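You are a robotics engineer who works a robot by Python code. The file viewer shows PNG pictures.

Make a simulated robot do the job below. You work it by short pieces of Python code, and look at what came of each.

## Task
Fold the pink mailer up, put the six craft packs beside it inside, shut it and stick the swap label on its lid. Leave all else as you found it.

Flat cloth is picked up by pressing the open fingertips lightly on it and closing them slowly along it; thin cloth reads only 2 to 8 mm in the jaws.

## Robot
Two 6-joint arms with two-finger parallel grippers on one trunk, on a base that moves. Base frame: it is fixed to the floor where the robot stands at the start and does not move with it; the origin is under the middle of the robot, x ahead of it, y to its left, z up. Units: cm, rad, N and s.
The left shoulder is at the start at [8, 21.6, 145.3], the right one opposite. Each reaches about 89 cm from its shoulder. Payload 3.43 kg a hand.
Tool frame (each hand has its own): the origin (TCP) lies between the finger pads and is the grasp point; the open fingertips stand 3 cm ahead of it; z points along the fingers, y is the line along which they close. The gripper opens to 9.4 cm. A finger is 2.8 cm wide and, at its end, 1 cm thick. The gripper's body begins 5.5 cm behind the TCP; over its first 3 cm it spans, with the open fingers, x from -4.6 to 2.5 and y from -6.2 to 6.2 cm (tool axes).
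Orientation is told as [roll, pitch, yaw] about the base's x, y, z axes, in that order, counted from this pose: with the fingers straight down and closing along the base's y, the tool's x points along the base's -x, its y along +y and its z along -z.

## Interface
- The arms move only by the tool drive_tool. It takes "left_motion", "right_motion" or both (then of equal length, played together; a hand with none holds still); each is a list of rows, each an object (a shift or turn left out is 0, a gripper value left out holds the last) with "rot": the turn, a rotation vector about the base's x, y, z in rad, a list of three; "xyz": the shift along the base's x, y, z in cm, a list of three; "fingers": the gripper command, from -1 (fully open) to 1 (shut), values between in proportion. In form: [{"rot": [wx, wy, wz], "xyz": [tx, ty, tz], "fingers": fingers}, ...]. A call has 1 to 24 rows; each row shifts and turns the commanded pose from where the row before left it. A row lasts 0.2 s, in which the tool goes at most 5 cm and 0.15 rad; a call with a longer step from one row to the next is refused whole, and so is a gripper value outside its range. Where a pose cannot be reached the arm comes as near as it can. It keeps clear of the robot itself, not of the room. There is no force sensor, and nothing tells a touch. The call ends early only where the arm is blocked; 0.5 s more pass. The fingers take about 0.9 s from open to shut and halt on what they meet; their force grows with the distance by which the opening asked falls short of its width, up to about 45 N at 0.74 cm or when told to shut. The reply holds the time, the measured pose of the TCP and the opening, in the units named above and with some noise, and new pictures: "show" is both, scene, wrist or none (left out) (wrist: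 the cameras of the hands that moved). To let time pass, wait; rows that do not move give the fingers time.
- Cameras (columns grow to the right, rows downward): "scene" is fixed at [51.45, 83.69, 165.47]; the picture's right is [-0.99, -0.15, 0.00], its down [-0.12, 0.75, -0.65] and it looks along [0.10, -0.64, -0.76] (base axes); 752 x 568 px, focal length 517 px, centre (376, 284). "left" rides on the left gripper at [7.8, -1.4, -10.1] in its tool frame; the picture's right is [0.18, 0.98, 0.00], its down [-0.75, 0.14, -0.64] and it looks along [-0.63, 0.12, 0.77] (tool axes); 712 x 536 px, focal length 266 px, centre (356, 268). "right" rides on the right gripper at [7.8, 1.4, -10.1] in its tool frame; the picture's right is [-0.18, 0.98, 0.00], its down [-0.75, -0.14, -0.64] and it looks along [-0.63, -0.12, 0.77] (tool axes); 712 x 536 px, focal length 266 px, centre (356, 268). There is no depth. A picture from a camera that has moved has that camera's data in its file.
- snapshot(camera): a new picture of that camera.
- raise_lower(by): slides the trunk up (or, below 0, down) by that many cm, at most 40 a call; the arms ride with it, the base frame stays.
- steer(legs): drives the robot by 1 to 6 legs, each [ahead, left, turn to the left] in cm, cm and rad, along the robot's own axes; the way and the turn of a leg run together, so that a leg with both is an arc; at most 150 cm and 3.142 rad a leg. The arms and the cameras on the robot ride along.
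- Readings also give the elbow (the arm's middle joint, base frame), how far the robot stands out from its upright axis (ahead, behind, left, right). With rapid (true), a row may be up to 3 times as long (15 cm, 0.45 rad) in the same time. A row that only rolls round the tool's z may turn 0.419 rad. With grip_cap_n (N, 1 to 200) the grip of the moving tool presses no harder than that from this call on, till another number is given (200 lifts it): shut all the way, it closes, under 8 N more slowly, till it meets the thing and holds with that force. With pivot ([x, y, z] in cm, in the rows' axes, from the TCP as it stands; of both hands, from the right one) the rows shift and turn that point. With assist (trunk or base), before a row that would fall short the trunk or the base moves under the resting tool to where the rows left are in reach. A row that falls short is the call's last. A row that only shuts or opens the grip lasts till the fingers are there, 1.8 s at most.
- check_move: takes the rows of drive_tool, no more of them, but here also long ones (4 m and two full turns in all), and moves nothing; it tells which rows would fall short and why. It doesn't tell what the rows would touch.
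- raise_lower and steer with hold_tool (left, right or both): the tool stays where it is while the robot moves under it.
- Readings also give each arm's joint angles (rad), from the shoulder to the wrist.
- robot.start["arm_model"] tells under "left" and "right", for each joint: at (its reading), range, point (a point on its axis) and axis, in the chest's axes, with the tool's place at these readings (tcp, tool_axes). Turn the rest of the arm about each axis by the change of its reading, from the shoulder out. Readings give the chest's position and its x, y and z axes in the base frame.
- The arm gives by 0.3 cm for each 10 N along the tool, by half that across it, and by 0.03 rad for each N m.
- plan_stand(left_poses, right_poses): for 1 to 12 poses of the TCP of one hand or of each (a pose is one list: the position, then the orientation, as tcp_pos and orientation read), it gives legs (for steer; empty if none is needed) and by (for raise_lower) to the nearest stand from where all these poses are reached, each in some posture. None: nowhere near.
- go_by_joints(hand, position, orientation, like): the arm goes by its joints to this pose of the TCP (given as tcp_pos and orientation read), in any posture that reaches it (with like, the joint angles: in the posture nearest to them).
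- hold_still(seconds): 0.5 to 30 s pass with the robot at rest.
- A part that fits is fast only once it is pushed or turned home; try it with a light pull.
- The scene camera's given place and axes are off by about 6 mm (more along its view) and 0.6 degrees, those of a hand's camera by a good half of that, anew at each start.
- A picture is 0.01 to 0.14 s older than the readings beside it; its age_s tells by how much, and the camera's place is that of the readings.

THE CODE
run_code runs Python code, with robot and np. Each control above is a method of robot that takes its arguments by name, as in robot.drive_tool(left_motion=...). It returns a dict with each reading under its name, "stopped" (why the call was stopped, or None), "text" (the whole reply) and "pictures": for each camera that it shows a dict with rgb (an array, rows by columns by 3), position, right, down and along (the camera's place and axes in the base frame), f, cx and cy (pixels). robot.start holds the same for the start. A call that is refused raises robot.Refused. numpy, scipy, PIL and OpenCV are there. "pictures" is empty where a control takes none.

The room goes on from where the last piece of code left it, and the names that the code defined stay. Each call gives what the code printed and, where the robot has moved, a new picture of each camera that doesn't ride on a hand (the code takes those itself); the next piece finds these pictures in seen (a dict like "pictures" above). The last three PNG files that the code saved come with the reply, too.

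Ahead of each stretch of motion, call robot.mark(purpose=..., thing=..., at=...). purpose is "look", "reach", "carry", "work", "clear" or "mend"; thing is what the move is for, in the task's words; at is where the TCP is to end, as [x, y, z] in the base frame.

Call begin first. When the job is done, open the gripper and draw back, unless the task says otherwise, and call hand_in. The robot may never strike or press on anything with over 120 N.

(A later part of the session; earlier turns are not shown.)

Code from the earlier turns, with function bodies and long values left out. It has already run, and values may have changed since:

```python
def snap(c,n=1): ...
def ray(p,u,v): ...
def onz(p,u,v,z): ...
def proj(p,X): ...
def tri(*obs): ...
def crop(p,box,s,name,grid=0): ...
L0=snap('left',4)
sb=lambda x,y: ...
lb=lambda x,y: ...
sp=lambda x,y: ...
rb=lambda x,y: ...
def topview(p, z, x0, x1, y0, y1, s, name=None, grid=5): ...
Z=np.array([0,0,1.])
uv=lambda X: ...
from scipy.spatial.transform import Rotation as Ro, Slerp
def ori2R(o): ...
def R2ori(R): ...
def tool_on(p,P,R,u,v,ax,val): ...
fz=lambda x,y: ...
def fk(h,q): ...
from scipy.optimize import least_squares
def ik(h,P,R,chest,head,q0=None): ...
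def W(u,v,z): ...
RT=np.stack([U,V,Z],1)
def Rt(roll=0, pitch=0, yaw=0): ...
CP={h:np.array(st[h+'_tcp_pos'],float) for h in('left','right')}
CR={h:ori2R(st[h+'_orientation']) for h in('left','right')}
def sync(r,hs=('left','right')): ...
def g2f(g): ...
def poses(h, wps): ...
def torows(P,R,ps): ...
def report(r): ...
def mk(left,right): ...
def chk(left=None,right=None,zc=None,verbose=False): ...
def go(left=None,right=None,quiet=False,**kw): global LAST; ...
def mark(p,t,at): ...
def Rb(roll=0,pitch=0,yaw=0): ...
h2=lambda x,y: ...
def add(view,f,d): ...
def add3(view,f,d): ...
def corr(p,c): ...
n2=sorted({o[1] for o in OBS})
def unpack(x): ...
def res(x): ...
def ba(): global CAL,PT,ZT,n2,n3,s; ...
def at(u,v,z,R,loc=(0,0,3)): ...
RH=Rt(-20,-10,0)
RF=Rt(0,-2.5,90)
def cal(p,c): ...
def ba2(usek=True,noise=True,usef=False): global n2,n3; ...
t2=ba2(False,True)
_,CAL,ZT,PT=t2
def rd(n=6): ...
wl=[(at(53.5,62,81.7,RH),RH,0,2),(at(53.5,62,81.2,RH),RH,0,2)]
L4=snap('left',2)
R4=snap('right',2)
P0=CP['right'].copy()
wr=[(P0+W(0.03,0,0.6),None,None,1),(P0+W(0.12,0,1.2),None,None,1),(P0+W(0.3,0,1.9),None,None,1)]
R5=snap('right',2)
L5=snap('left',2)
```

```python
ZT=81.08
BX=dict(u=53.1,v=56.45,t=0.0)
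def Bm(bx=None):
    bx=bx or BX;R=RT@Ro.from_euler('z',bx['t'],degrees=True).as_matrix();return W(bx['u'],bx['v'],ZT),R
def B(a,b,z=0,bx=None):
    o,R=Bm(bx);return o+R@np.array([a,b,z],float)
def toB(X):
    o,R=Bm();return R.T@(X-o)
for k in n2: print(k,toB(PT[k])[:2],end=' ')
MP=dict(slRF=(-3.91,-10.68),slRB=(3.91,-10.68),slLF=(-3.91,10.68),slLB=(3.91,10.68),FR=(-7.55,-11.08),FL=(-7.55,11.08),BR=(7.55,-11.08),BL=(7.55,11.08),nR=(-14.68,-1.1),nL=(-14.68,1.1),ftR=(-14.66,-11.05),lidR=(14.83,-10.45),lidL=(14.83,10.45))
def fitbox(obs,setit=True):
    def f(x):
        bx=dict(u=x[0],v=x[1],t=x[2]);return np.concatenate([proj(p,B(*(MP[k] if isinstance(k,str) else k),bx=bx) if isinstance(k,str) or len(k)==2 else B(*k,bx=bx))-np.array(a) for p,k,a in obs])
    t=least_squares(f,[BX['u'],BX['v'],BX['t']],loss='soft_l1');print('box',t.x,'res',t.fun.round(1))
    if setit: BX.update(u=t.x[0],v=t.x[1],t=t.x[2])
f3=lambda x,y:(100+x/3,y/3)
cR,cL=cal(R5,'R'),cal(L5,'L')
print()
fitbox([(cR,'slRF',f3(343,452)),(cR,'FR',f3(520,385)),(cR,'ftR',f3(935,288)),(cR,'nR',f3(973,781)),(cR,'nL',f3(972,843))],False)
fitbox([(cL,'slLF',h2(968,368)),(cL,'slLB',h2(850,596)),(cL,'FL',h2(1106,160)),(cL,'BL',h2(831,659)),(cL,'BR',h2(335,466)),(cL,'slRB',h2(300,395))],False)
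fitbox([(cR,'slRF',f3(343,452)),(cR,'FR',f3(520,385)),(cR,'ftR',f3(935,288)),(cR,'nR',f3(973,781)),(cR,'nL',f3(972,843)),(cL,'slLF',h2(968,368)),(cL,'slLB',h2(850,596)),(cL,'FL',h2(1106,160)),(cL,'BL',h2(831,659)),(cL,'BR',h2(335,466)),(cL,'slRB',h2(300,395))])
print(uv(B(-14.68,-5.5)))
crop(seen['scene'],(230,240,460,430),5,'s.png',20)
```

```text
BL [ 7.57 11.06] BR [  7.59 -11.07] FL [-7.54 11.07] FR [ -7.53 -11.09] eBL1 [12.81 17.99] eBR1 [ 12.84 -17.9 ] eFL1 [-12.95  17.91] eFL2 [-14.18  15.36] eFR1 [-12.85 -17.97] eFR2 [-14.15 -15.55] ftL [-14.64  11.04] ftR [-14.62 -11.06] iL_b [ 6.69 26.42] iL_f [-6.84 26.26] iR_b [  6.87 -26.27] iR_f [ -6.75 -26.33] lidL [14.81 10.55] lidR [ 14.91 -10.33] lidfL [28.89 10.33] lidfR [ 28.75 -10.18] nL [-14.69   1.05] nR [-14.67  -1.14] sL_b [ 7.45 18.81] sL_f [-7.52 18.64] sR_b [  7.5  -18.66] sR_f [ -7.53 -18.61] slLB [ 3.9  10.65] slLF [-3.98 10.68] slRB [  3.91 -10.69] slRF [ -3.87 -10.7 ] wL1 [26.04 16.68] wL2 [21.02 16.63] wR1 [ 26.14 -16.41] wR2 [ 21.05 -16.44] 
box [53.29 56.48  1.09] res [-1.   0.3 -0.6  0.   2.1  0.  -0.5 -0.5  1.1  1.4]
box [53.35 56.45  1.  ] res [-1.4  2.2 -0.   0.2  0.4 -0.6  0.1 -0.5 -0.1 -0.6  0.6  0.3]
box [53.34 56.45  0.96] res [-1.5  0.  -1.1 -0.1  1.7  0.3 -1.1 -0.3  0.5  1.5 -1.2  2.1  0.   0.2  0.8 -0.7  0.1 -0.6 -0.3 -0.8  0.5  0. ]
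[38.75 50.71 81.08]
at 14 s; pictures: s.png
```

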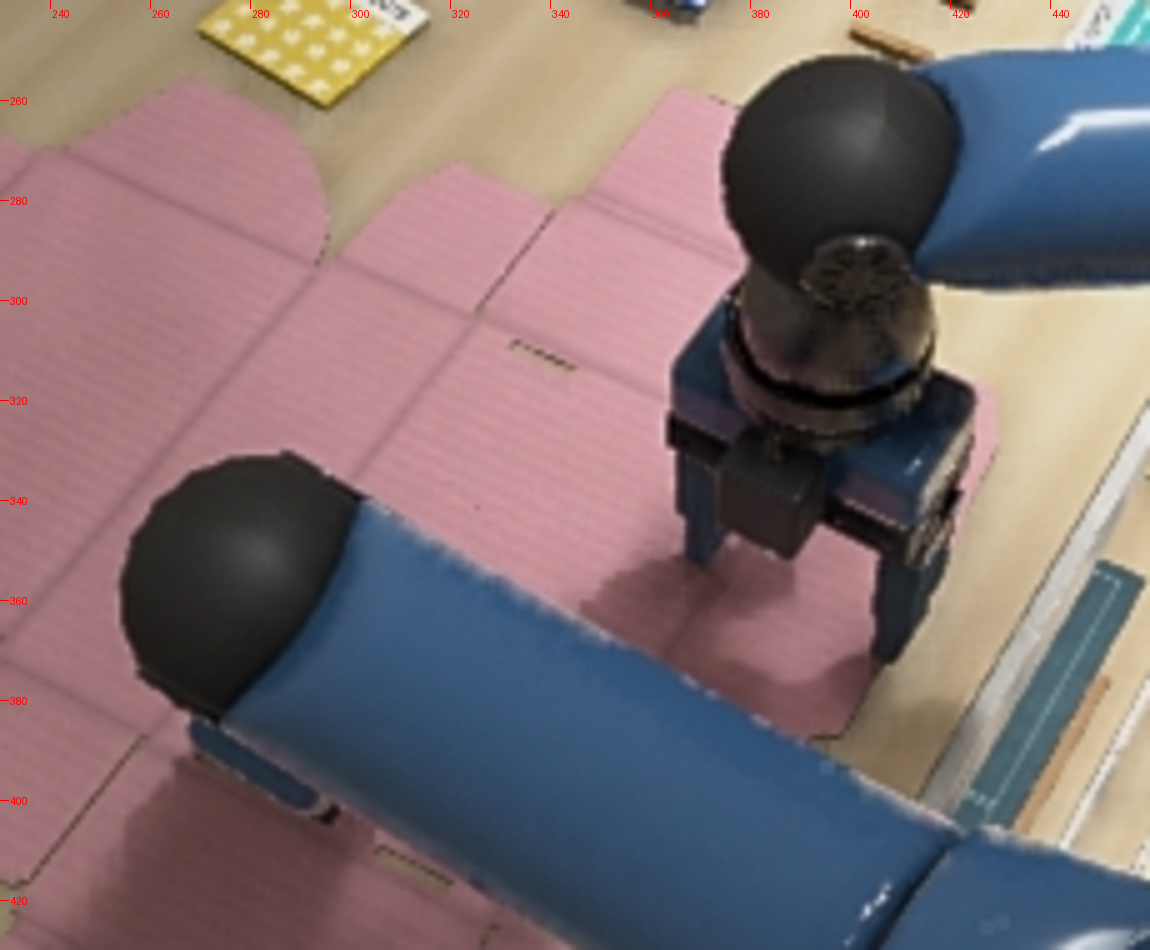

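```python
RH=Rt(0,-10,1)
RF=Rt(0,-2.5,91)
wl=[(CP['left']+W(0,0,1.1),None,0,1),(at(53.3,62.4,82.0,RH),RH,7,3),(None,None,7,1),(at(53.3,62.4,80.74,RH),RH,7,2)]
wr=[(at(38.2,50.5,82.0,RF,(0,4.7,3)),RF,9.4,4),(None,None,None,1),(at(38.2,50.5,80.74,RF,(0,4.7,3)),RF,9.4,2)]
chk(wl,wr)
mark('mend','pink mailer front wall',wr[-1][0])
r=go(wl,wr,grip_cap_n=200)
R5=snap('right',2);crop(R5,(100,0,560,330),3,'r.png',40)
L5=snap('left',2);crop(L5,(0,0,712,400),2,'l.png',40)
```

```text
left 7 rows; max err 0.0 at 0 qmin [-0.27  0.09  0.    1.38 -0.05 -1.38 -0.  ] qmax [-0.08  0.12  0.    1.44  0.34 -1.32  0.3 ] maxstep 0.13
right 7 rows; max err 0.0 at 6 qmin [-0.6   0.04  0.    1.49 -0.02 -1.55 -1.  ] qmax [-0.59  0.05  0.    1.54 -0.02 -1.5  -0.98] maxstep 0.02
every row is in reach
left uvz [52.59 62.49 84.37] err [-0.19  0.09  0.68] rot err [ 0.12 -0.26  0.24] gap 6.91 q [-0.28  0.12  0.    1.4  -0.05 -1.35  0.31]
right uvz [42.63 50.51 84.03] err [-0.13 -0.07  0.09] rot err [ 0.04  0.04 -0.21] gap 9.39 q [-0.59  0.04  0.    1.5  -0.02 -1.5  -1.  ]
t 15.7 chest [  3.03  51.58 145.32] stopped None
at 16 s; pictures: scene, r.png, l.png
```

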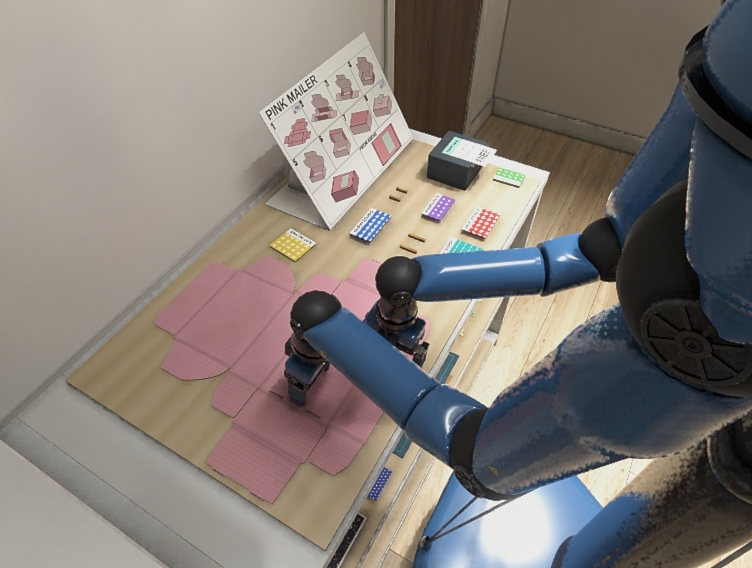

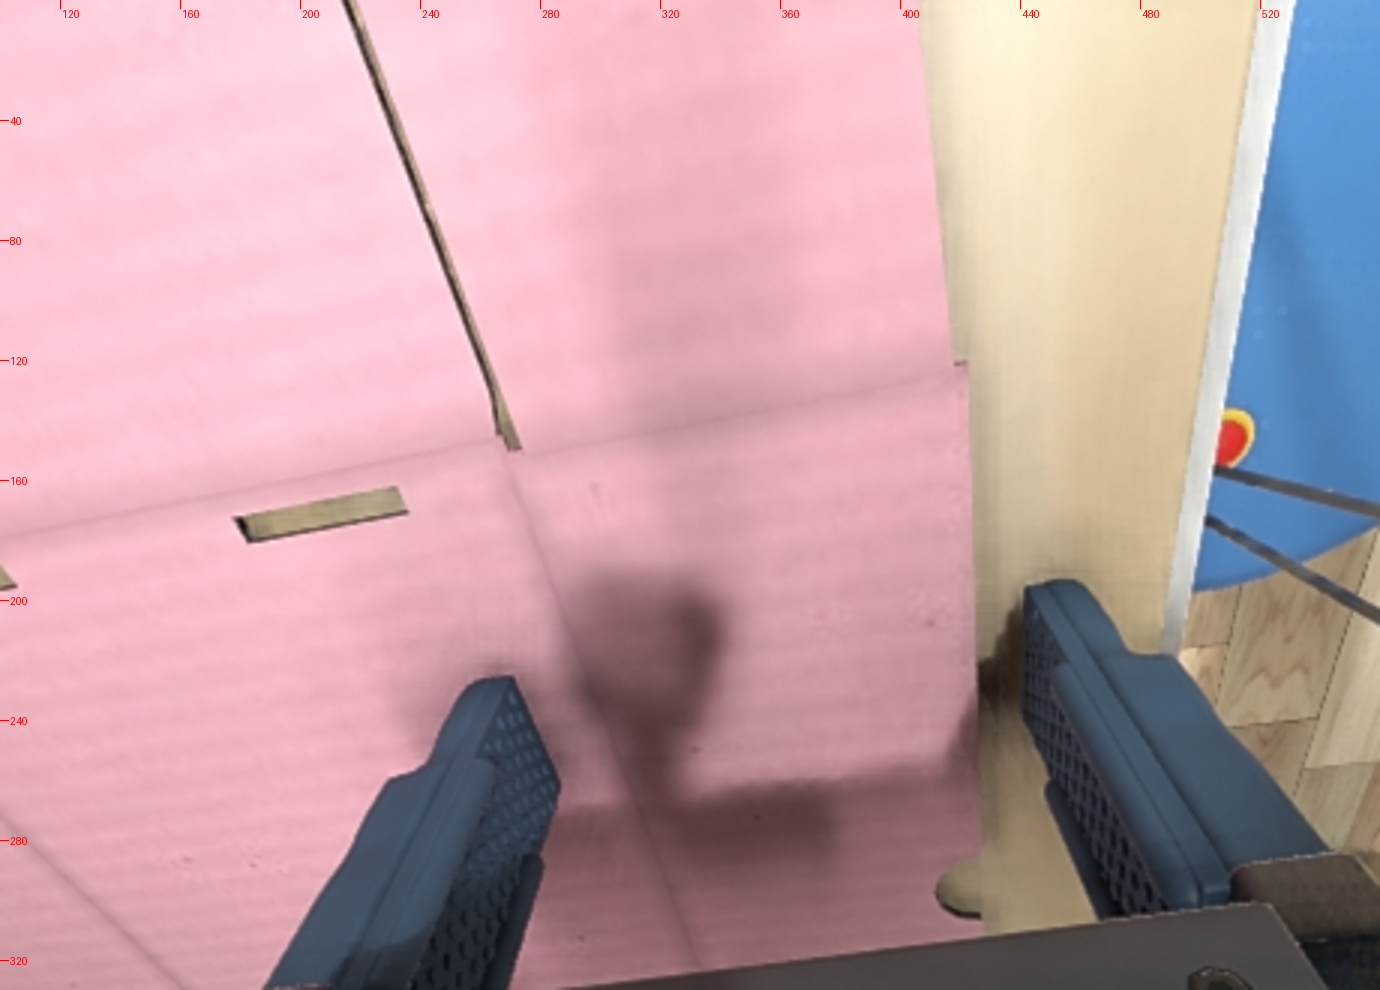

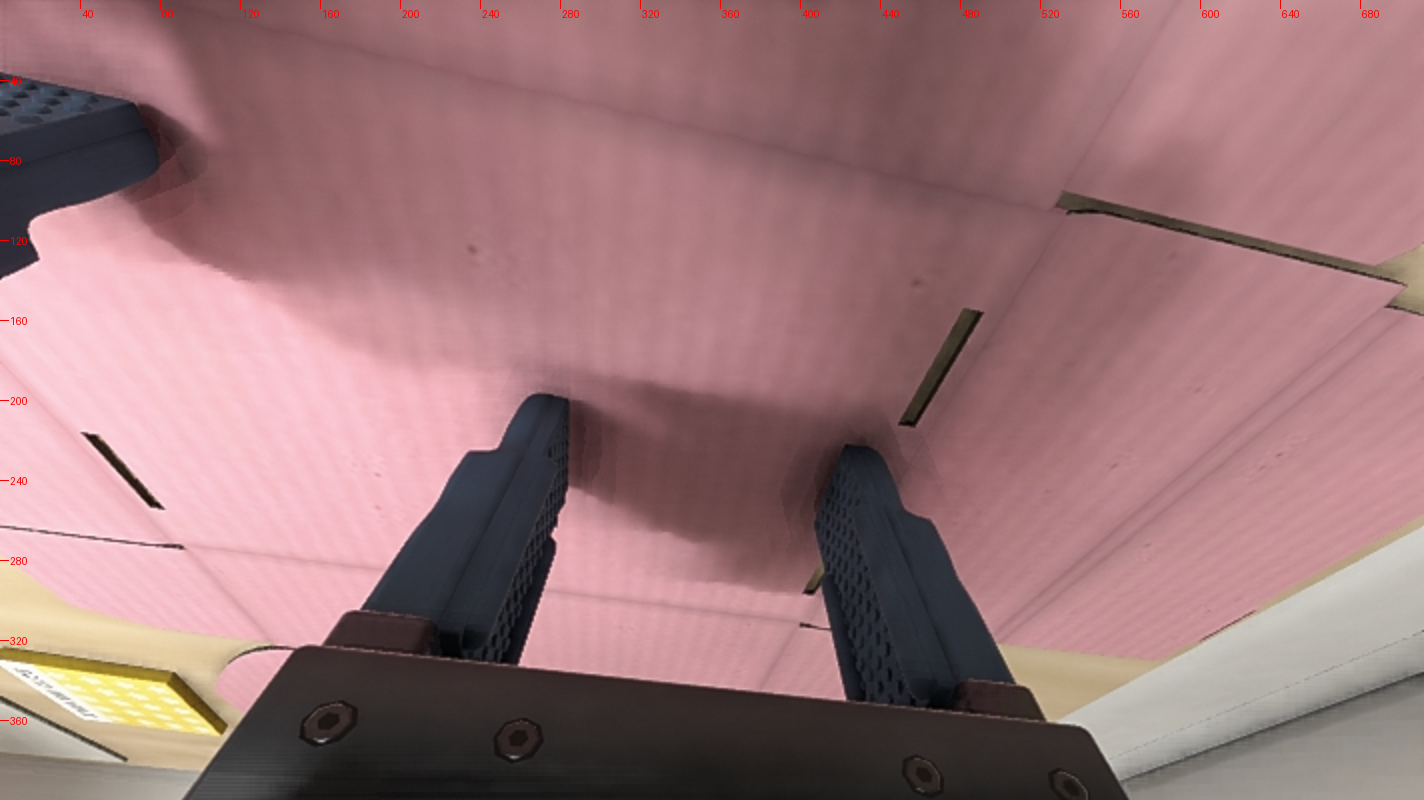

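```python
P0=CP['right']+W(0,0,-0.1)
Ua=B(1,0)-B(0,0);Vb=B(0,1)-B(0,0)
wr=[(P0,None,9.4,1),(None,None,6.4,1)]
for ph in (6,14,23,32,41,50):
    a=np.radians(ph);wr.append((P0+Ua*7.1*(1-np.cos(a))+Z*(7.1*np.sin(a)+0.25),None,6.4,1))
mark('work','pink mailer front wall',wr[-1][0])
r=go(right=wr,grip_cap_n=6)
R5=snap('right',2);crop(R5,(0,0,712,400),2,'r.png',40)
L5=snap('left',2);crop(L5,(0,0,712,400),2,'l.png',40)
```

```text
left uvz [52.83 62.47 84.27] err [0.05 0.07 0.58] rot err [ 0.06 -0.14  0.34] gap 6.94 q [-0.28  0.12  0.    1.4  -0.05 -1.35  0.31]
right uvz [45.29 50.61 89.54] err [-0.01 -0.01  0.01] rot err [0.16 0.04 0.07] gap 6.36 q [-0.55  0.09  0.    1.61 -0.02 -1.66 -1.04]
t 23.2 chest [  3.12  51.71 145.22] stopped None
at 23 s; pictures: scene, r.png, l.png
```

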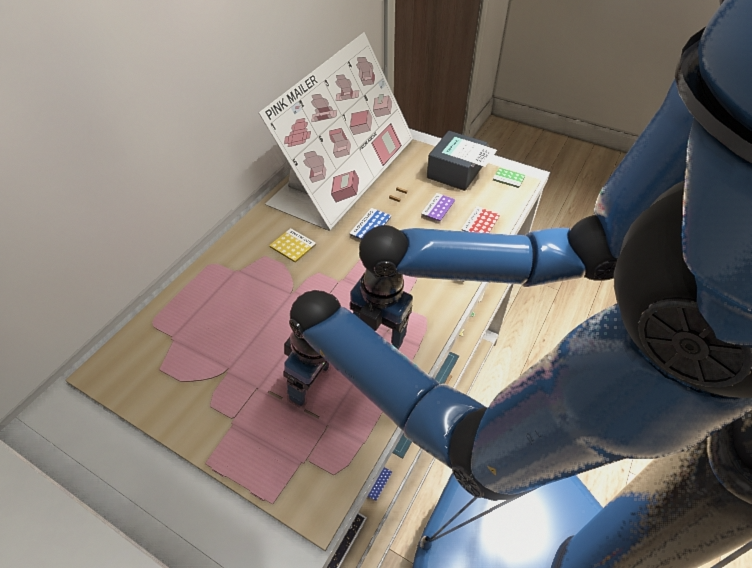

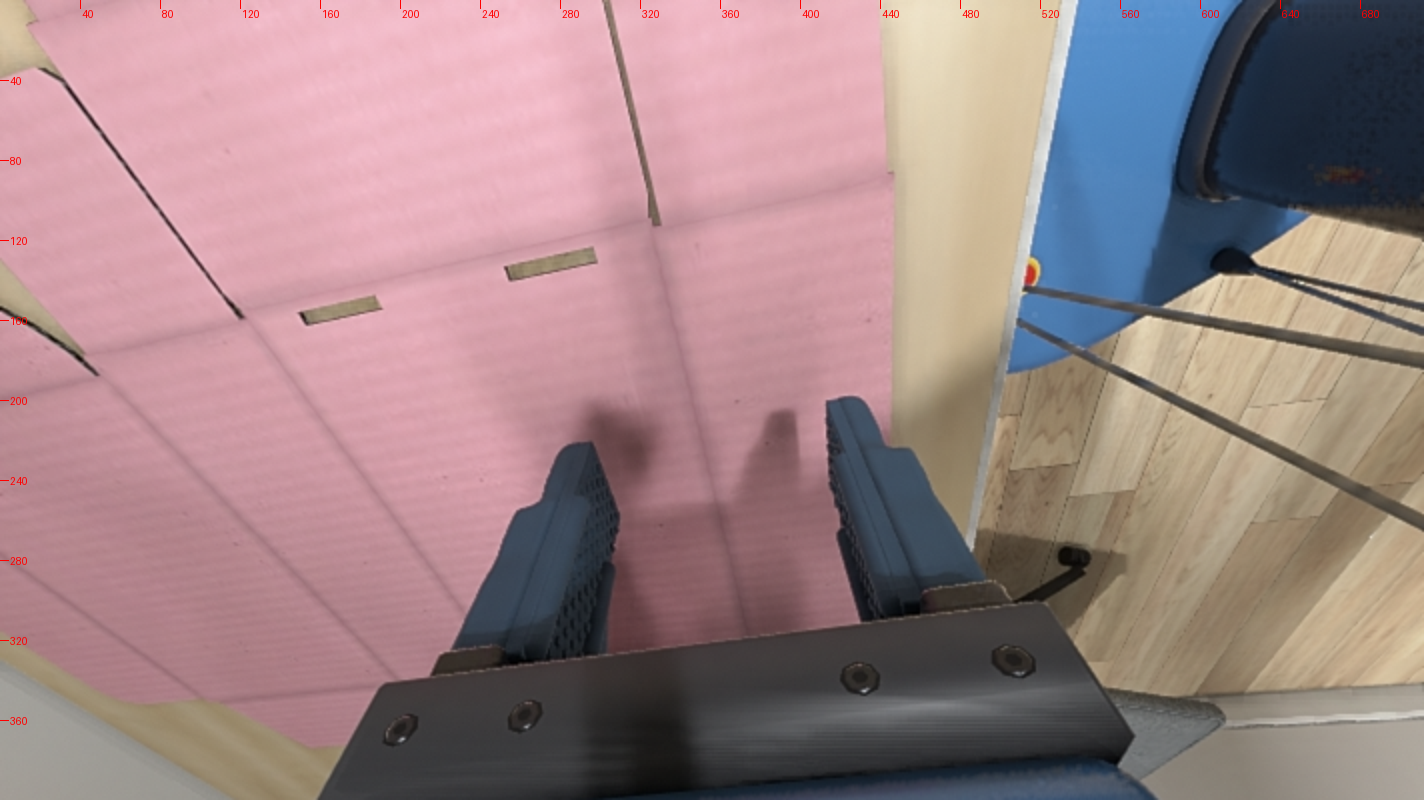

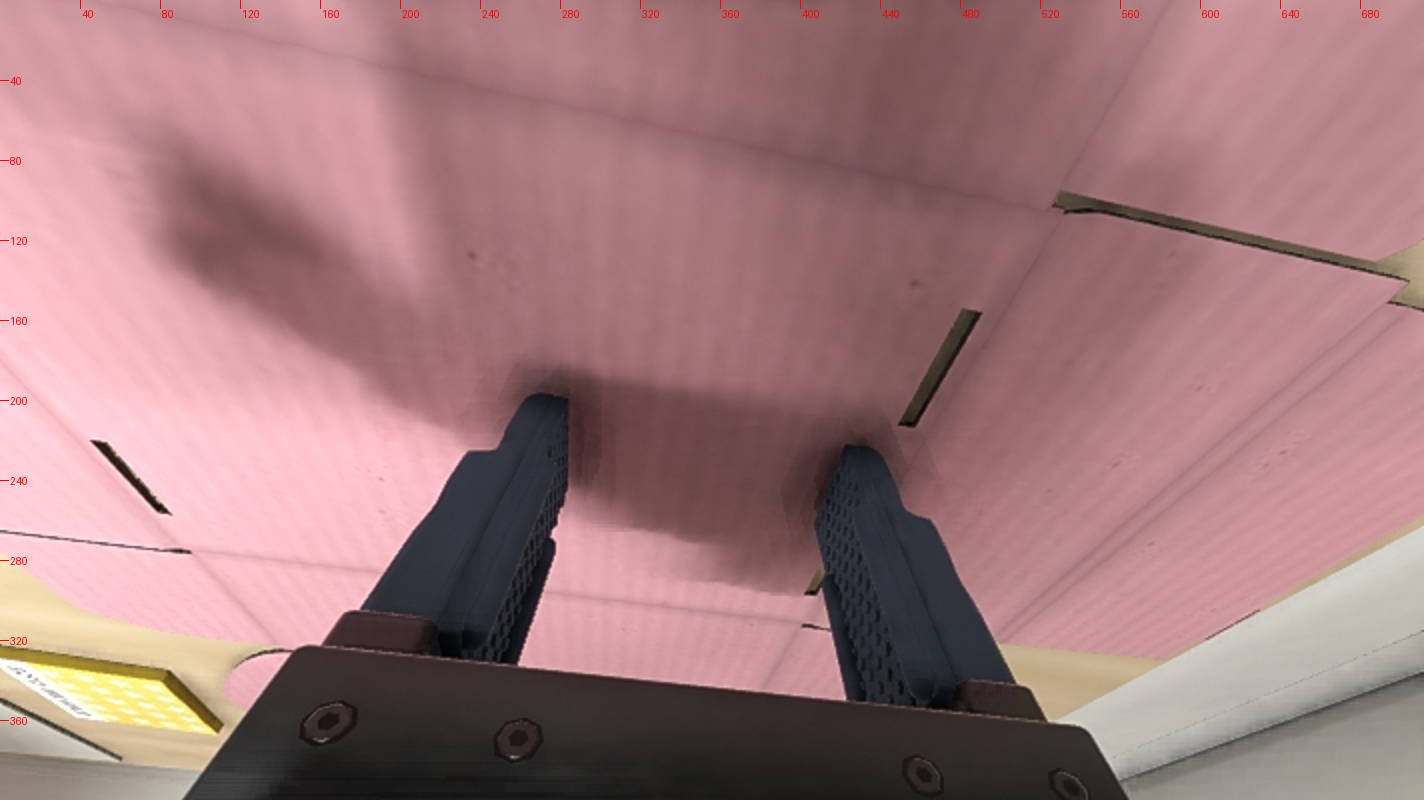

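```python
print(r['text'])
cR,cL=cal(R5,'R'),cal(L5,'L')
fitbox([(cR,'slRF',h2(551,264)),(cR,'slRB',h2(341,310)),(cR,'FR',h2(657,225)),(cR,'BR',h2(243,318)),(cR,'ftR',h2(894,173)),(cR,'lidR',h2(99,376))],False)
fitbox([(cR,'slRF',h2(551,264)),(cR,'slRB',h2(341,310)),(cR,'FR',h2(657,225)),(cR,'BR',h2(243,318)),(cR,'ftR',h2(894,173)),(cR,'lidR',h2(99,376)),(cL,'slLF',h2(939,368)),(cL,'FL',h2(1056,199)),(cL,'BL',h2(803,626)),(cL,'slRB',h2(131,477))])
print(uv(B(-14.68,-5.5)))
for q in [(893,175),(891,400)]: print(uv(onz(cR,*h2(*q),ZT)))
for q in [(1063,60),(1005,380),(975,545)]: print('board edge',uv(onz(cR,*h2(*q),80.93)))
crop(L0,(240,200,420,330),7,'l.png',20)
```

```text
time: 23.2
left_tcp_pos: [71.71, 39.39, 84.27]
left_orientation: [-0.002, -0.177, -0.343]
left_finger_gap: 6.94
left_joint angles: [-0.278, 0.119, 0.0, 1.403, -0.052, -1.354, 0.312]
left_elbow: [43.07, 59.59, 109.67]
right_tcp_pos: [60.42, 31.02, 89.54]
right_orientation: [-0.043, -0.002, 1.223]
right_finger_gap: 6.36
right_joint angles: [-0.553, 0.094, 0.0, 1.607, -0.019, -1.663, -1.04]
right_elbow: [28.14, 25.53, 109.53]
right joints allow a turn about the tool's z of: [2.793, -1.92]
trunk travel left (down, up): [-78.4, 5.6]
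robot x, y, heading: [21.89, 46.97, -0.37]
stands out: [53.0, 38.2, 37.7, 36.5]
chest position: [21.45, 47.16, 145.22]
chest axes: [[0.9324, -0.3615, 0.0013], [0.3615, 0.9324, 0.0003], [-0.0013, 0.0002, 1.0]]
box [53.56 56.67  2.12] res [ 0.4  0.4 -0.9  1.4  0.6  0.3 -0.9  1.9  2.8 -1.  -3.6 -0.1]
box [53.59 56.67  1.96] res [ 0.4  0.7 -1.   1.4  0.6  0.7 -1.1  1.6  2.7 -0.  -4.1 -0.5 -1.7  0.9  0.2 -1.7  0.2 -0.4 -0.3  1.4]
[39.11 50.67 81.08]
[39.49 45.15 81.08]
[39.22 52.16 81.08]
board edge [35.33 43.36 80.93]
board edge [35.23 52.05 80.93]
board edge [35.14 59.97 80.93]
at 23 s; pictures: l.png
```

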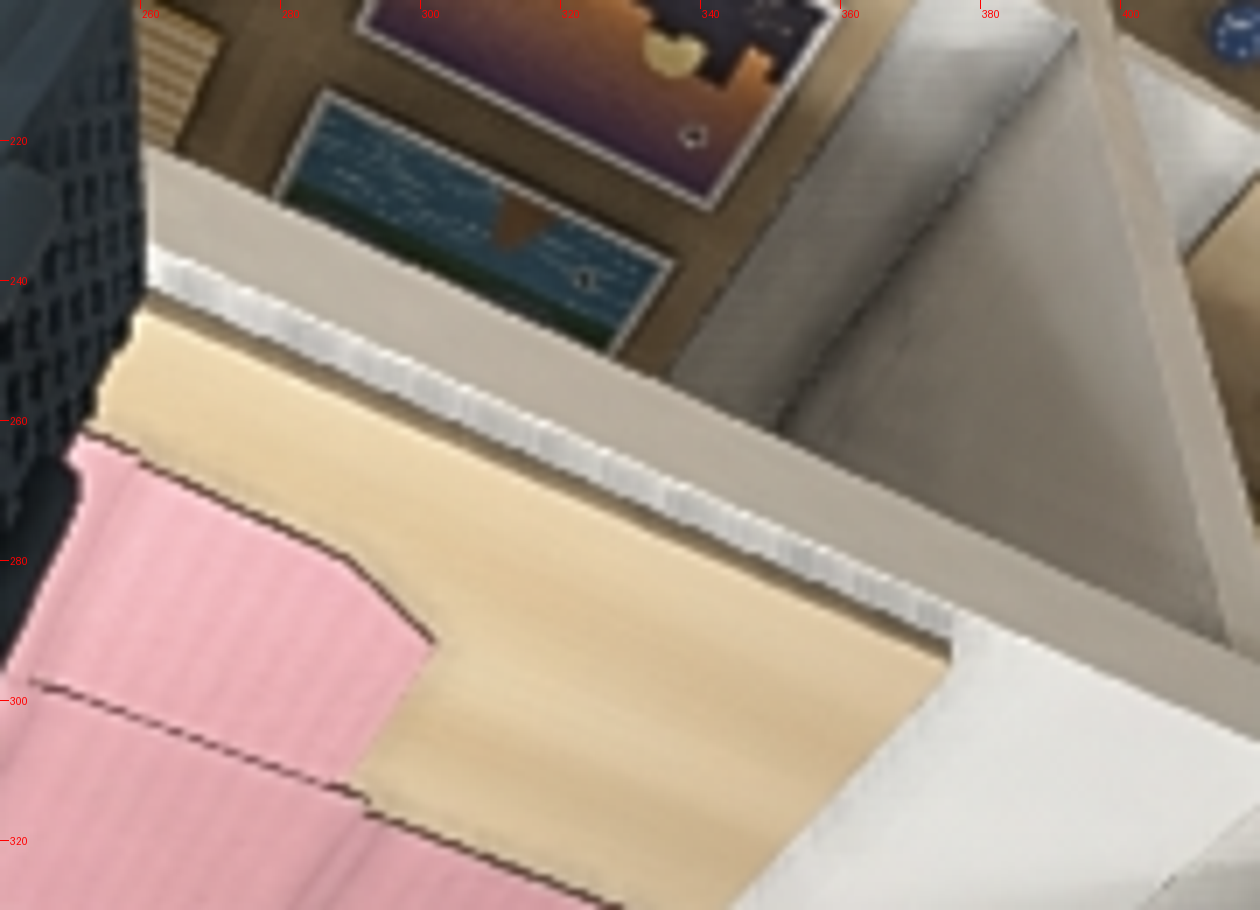

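```python
RF=Rt(0,-2.3,92)
Ua=B(1,0)-B(0,0);Vb=B(0,1)-B(0,0)
P0=at(38.75,51,80.68,RF,(0,4.7,3))
mark('mend','pink mailer front wall',P0)
r=go(right=[(P0+Z*1.3,RF,9.4,4),(P0,RF,9.4,2)],grip_cap_n=200)
R5=snap('right',2);crop(R5,(300,120,560,330),4,'r0.png',40)
mark('work','pink mailer front wall',P0+Ua*2.3+Z*4)
wr=[(P0+Ua*0.3,None,5.5,1),(P0+Ua*0.6,None,5.5,1),(P0+Ua*0.75,None,5.5,1),(P0+Ua*0.85,None,5.5,1)]
for du,dz in [(1.0,0.45),(1.15,1.0),(1.35,1.8),(1.65,2.7),(2.05,3.6)]:
    wr.append((P0+Ua*du+Z*dz,None,5.5,1))
r=go(right=wr,grip_cap_n=2.5)
R5=snap('right',1);crop(R5,(0,0,712,400),2,'r.png',40)
L5=snap('left',1);crop(L5,(0,0,712,400),2,'l.png',40)
```

```text
left uvz [52.83 62.47 84.27] err [0.05 0.07 0.58] rot err [ 0.01 -0.26  0.33] gap 6.94 q [-0.28  0.12  0.    1.4  -0.05 -1.35  0.31]
right uvz [43.45 51.16 84.12] err [ 0.13 -0.    0.25] rot err [ 0.02  0.06 -0.07] gap 9.37 q [-0.59  0.07  0.    1.46 -0.02 -1.5  -1.02]
t 24.7 chest [  3.1   51.69 145.23] stopped None
left uvz [52.94 62.47 84.36] err [0.16 0.07 0.67] rot err [ 0.13 -0.54  0.53] gap 6.95 q [-0.28  0.12  0.    1.4  -0.05 -1.35  0.31]
right uvz [45.37 51.15 87.53] err [ 0.   -0.09  0.06] rot err [ 0.25  0.01 -0.3 ] gap 8.4 q [-0.56  0.11  0.    1.53 -0.02 -1.6  -1.04]
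t 27.6 chest [  3.17  51.73 145.22] stopped None
at 28 s; pictures: scene, r0.png, r.png, l.png
```

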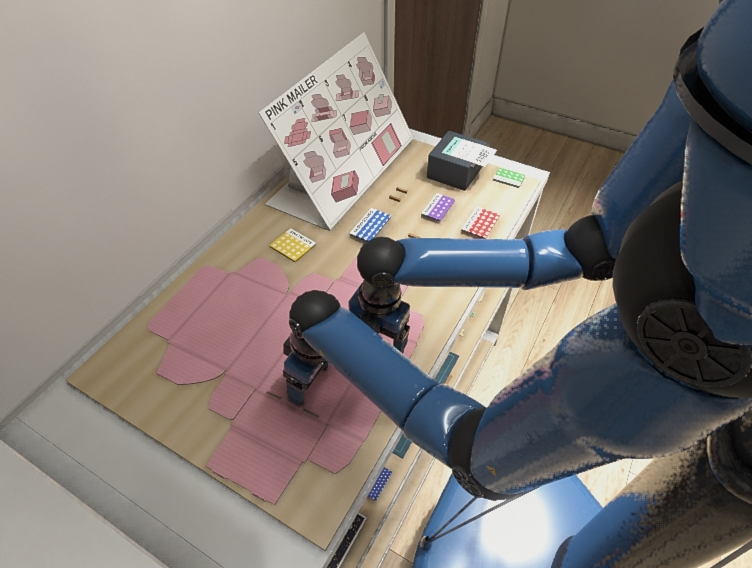

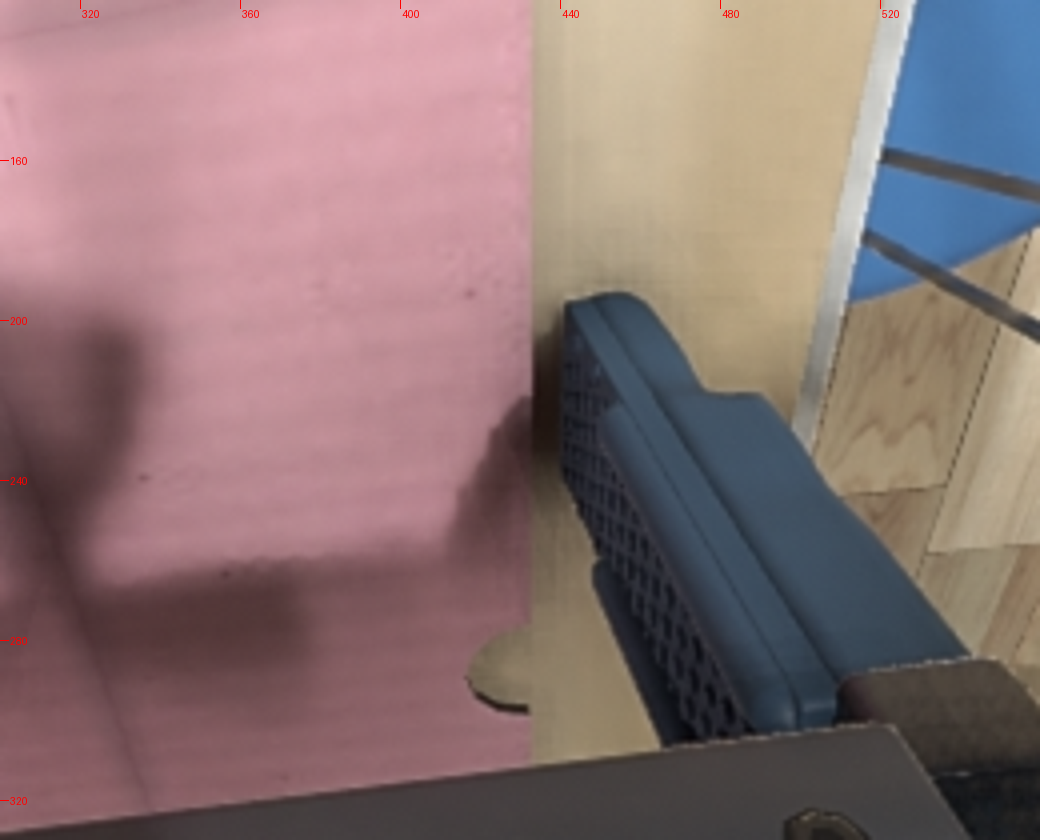

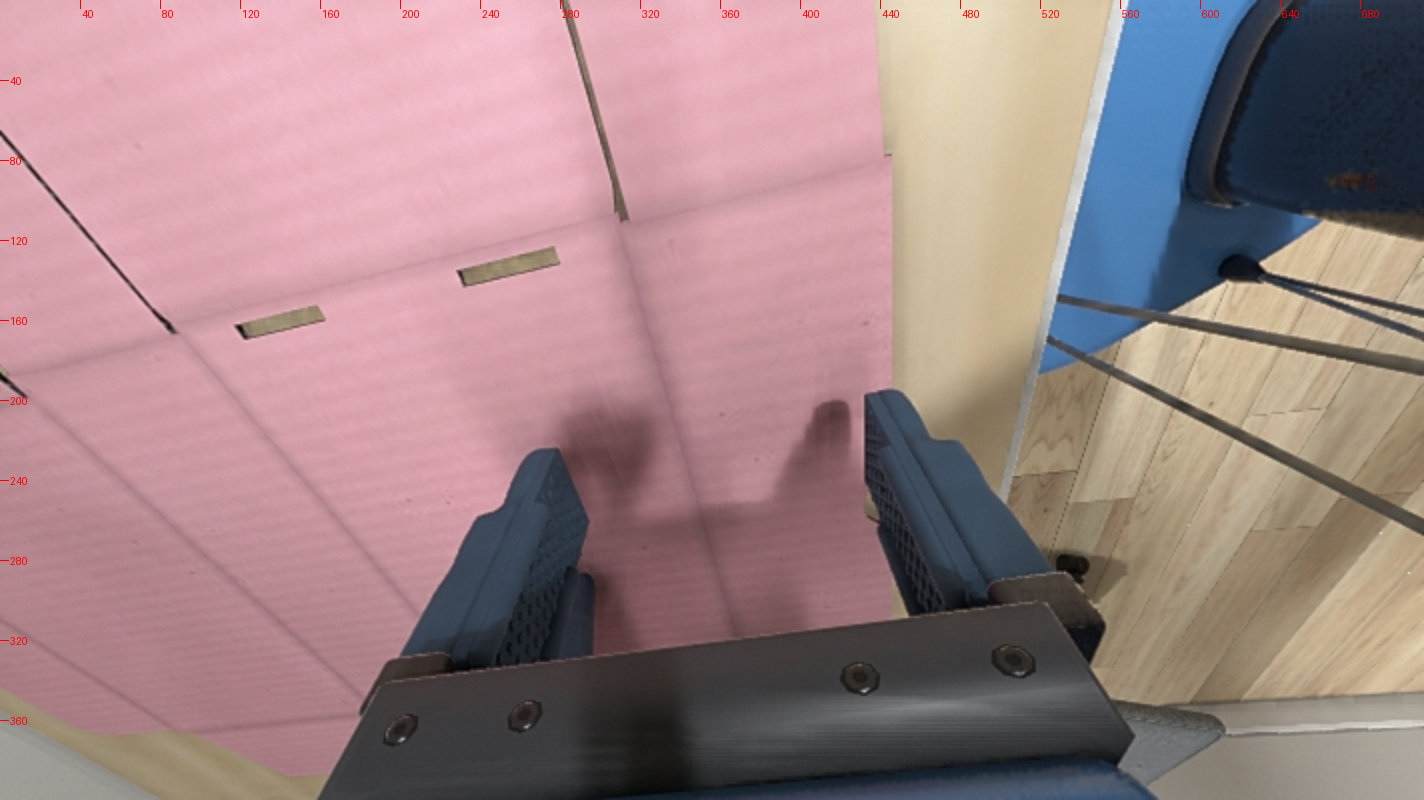

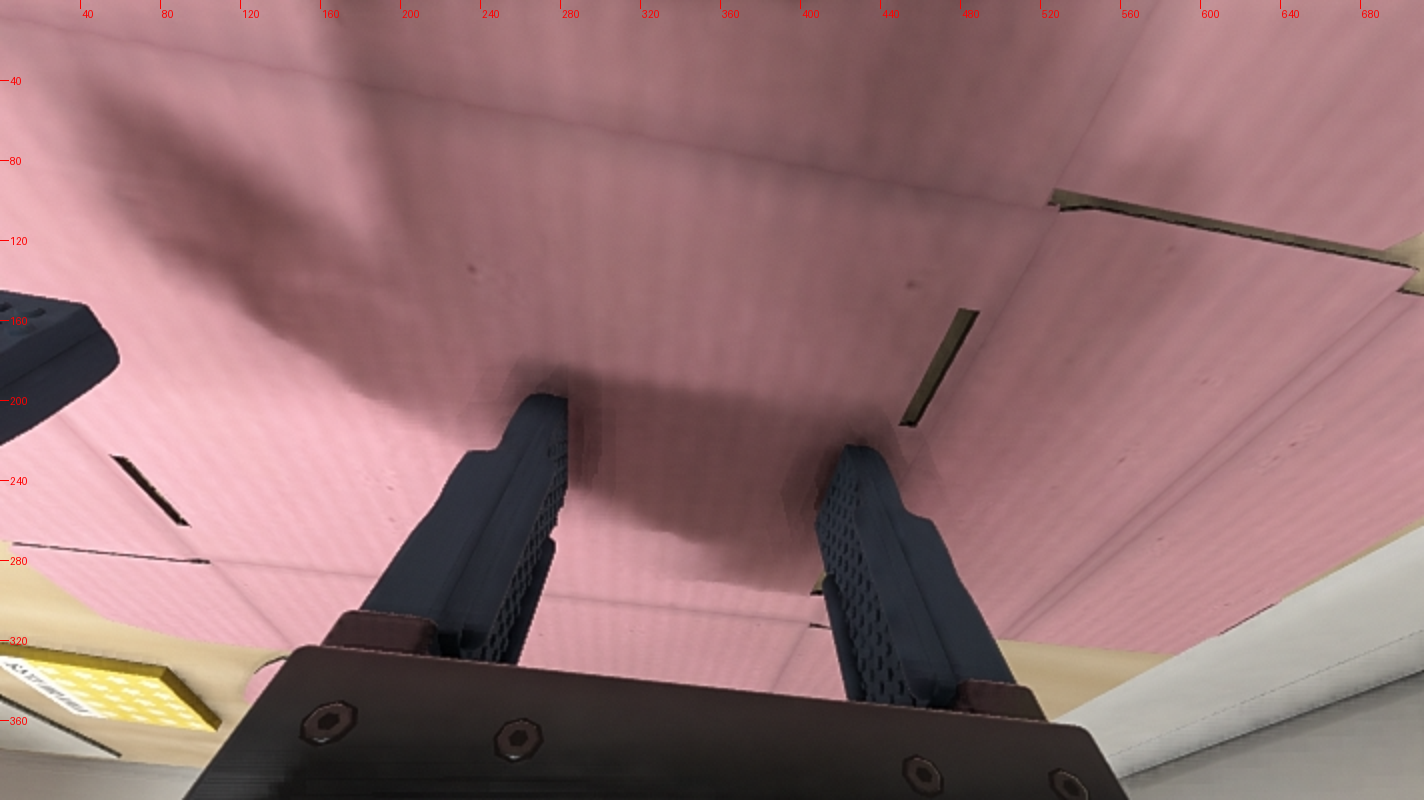

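```python
cR,cL=cal(R5,'R'),cal(L5,'L')
fitbox([(cR,'slRF',h2(508,266)),(cR,'slRB',h2(280,322)),(cR,'FR',h2(624,220)),(cR,'BR',h2(176,332)),(cR,'ftR',h2(891,155)),(cL,'slLF',h2(938,367)),(cL,'FL',h2(1051,197)),(cL,'BR',h2(209,562)),(cL,'slRB',h2(150,491))])
print(uv(B(-14.68,-5.5)),toB(CP['left']+CR['left']@[0,0,3]))
dt=-BX['t']
RH2=Ro.from_euler('z',dt,degrees=True).as_matrix()@CR['left']
PL=CP['left']+W(-7.2,0,0.25)
wl=[(CP['left']+W(-0.6,0,0.25),None,None,1),(PL+W(0.6,0,0),RH2,None,6),(PL,RH2,None,1)]
RP=Rt(0,-35,90)
wr=[(at(33,50,85,RP,(0,2.5,3)),RP,5,5),(at(30,50,82.5,RP,(0,2.5,3)),RP,5,3)]
chk(wl,wr)
chk(None,wr+[(at(31,50,79.7,RP,(0,2.5,3)),RP,5,3)])
```

```text
box [54.18 56.75  3.34] res [ 0.3 -0.7  0.1 -0.9 -0.2 -0.3 -0.6 -0.5  0.  -0.3 -0.1  1.5  1.6 -0.   0.8 -1.4  3.3 -0.7]
[39.84 50.4  81.08] [-0.55  5.7  -0.34]
left 8 rows; max err 0.0 at 1 qmin [-0.33 -0.08  0.    1.41 -0.05 -1.37  0.29] qmax [-0.28  0.1   0.    1.61 -0.05 -1.35  0.31] maxstep 0.03
right 8 rows; max err 0.0 at 4 qmin [-1.21 -0.38  0.    1.66 -0.59 -1.53 -0.97] qmax [-0.63 -0.    0.    1.91 -0.09 -1.28 -0.24] maxstep 0.2
right hand would fall short: row 6, 7, 8 (row 6: the arm would meet the robot's body; short by 1.1 cm and 0.0 rad; no clear posture reaches the last pose from here; it does with the base 0.0 cm ahead and 10.0 to the left; it does with the tool turned by [0.087, 0.244, 0.0] rad about the base axes; with assist the robot looks for a place from which the rows are in reach)
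right 11 rows; max err 0.0 at 4 qmin [-1.21 -0.38  0.    1.66 -0.6  -1.53 -0.97] qmax [-0.63 -0.    0.    1.91 -0.09 -1.19 -0.23] maxstep 0.2
right hand would fall short: row 6, 7, 8 (row 6: the arm would meet the robot's body; short by 1.1 cm and 0.0 rad; no clear posture reaches the last pose from here; it does with the base 0.0 cm ahead and 10.0 to the left; it does with the tool turned by [0.087, 0.244, 0.0] rad about the base axes; with assist the robot looks for a place from which the rows are in reach)
at 30 s; pictures: scene
```

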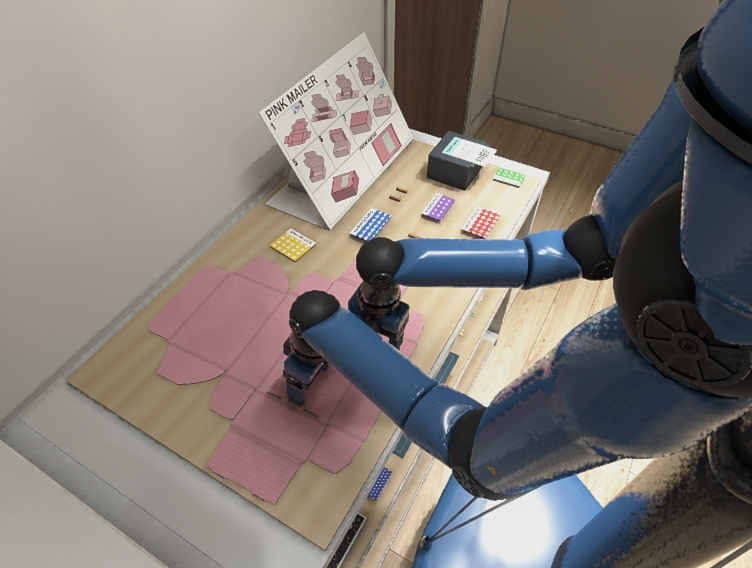

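```python
for ro,pi,v in [(15,-33,49),(22,-33,49),(15,-28,49),(28,-33,49)]:
    RP=Rt(ro,pi,90)
    wr=[(at(33,v,85,RP,(0,2.5,3)),RP,5,5),(at(30.5,v,82.5,RP,(0,2.5,3)),RP,5,2),(at(31.6,v,79.7,RP,(0,2.5,3)),RP,5,2)]
    print(ro,pi,v);chk(wl,wr)
```

```text
15 -33 49
left 9 rows; max err 0.0 at 1 qmin [-0.33 -0.08  0.    1.41 -0.05 -1.37  0.29] qmax [-0.28  0.1   0.    1.61 -0.05 -1.35  0.31] maxstep 0.03
right 9 rows; max err 0.0 at 7 qmin [-0.95 -0.52  0.    1.68 -0.37 -1.51 -1.02] qmax [-0.59 -0.02  0.    1.99 -0.04 -0.78 -0.53] maxstep 0.16
every row is in reach
22 -33 49
left 9 rows; max err 0.0 at 1 qmin [-0.33 -0.08  0.    1.41 -0.05 -1.37  0.29] qmax [-0.28  0.1   0.    1.61 -0.05 -1.35  0.31] maxstep 0.03
right 9 rows; max err 0.0 at 4 qmin [-0.81 -0.56  0.    1.69 -0.17 -1.49 -1.05] qmax [-0.58 -0.03  0.    1.98 -0.01 -0.61 -0.79] maxstep 0.22
every row is in reach
15 -28 49
left 9 rows; max err 0.0 at 1 qmin [-0.33 -0.08  0.    1.41 -0.05 -1.37  0.29] qmax [-0.28  0.1   0.    1.61 -0.05 -1.35  0.31] maxstep 0.03
right 9 rows; max err 0.0 at 8 qmin [-0.86 -0.5   0.    1.67 -0.22 -1.52 -1.03] qmax [-0.59 -0.01  0.    2.   -0.03 -0.84 -0.69] maxstep 0.15
every row is in reach
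28 -33 49
left 9 rows; max err 0.0 at 1 qmin [-0.33 -0.08  0.    1.41 -0.05 -1.37  0.29] qmax [-0.28  0.1   0.    1.61 -0.05 -1.35  0.31] maxstep 0.03
right 9 rows; max err 0.0 at 3 qmin [-0.66 -0.58  0.    1.69  0.01 -1.48 -1.29] qmax [-0.56 -0.04  0.    1.96  0.23 -0.53 -1.06] maxstep 0.23
every row is in reach
at 30 s; pictures: scene
```

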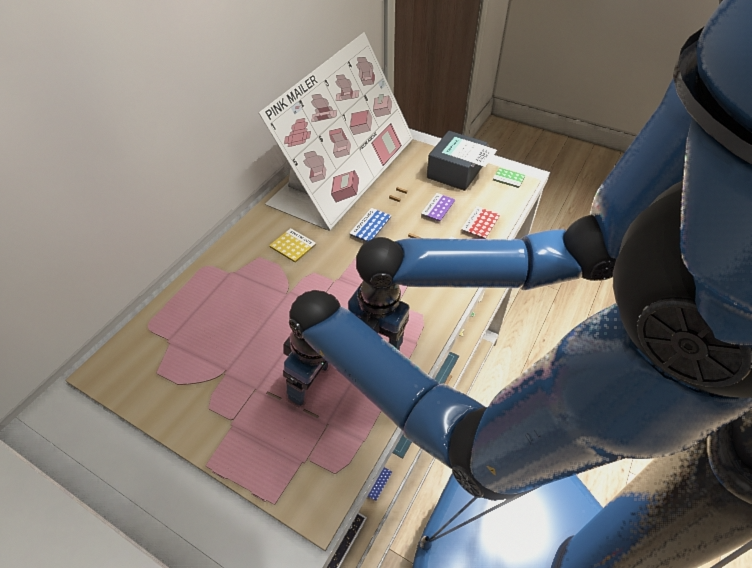

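```python
RP=Rt(15,-33,90)
PL=CP['left']+W(-7.5,0,0.2)
wl=[(CP['left']+W(-0.5,0,0.2),None,None,1),(PL+W(0.5,0,0),RH2,None,6),(PL,RH2,None,1)]
wr=[(at(33,49.5,85,RP,(0,2.5,3)),RP,5,5),(at(30.0,49.5,82.3,RP,(0,2.5,3)),RP,5,3)]
mark('work','pink mailer',PL)
r=go(wl,wr,grip_cap_n=200)
R5=snap('right',1);crop(R5,(0,0,712,400),2,'r.png',40)
L5=snap('left',1);crop(L5,(0,0,712,400),2,'l.png',40)
```

```text
left uvz [45.6  62.39 84.36] err [ 0.32 -0.01  0.47] rot err [ 0.04 -0.6   0.02] gap 6.94 q [-0.33 -0.09  0.    1.64 -0.05 -1.38  0.3 ]
right uvz [30.58 48.79 86.22] err [0.06 0.06 0.13] rot err [-0.    0.11  0.01] gap 5.02 q [-1.   -0.52  0.    1.92 -0.4  -0.89 -0.47]
t 32.7 chest [  3.17  51.63 145.24] stopped None
at 33 s; pictures: scene, r.png, l.png
```

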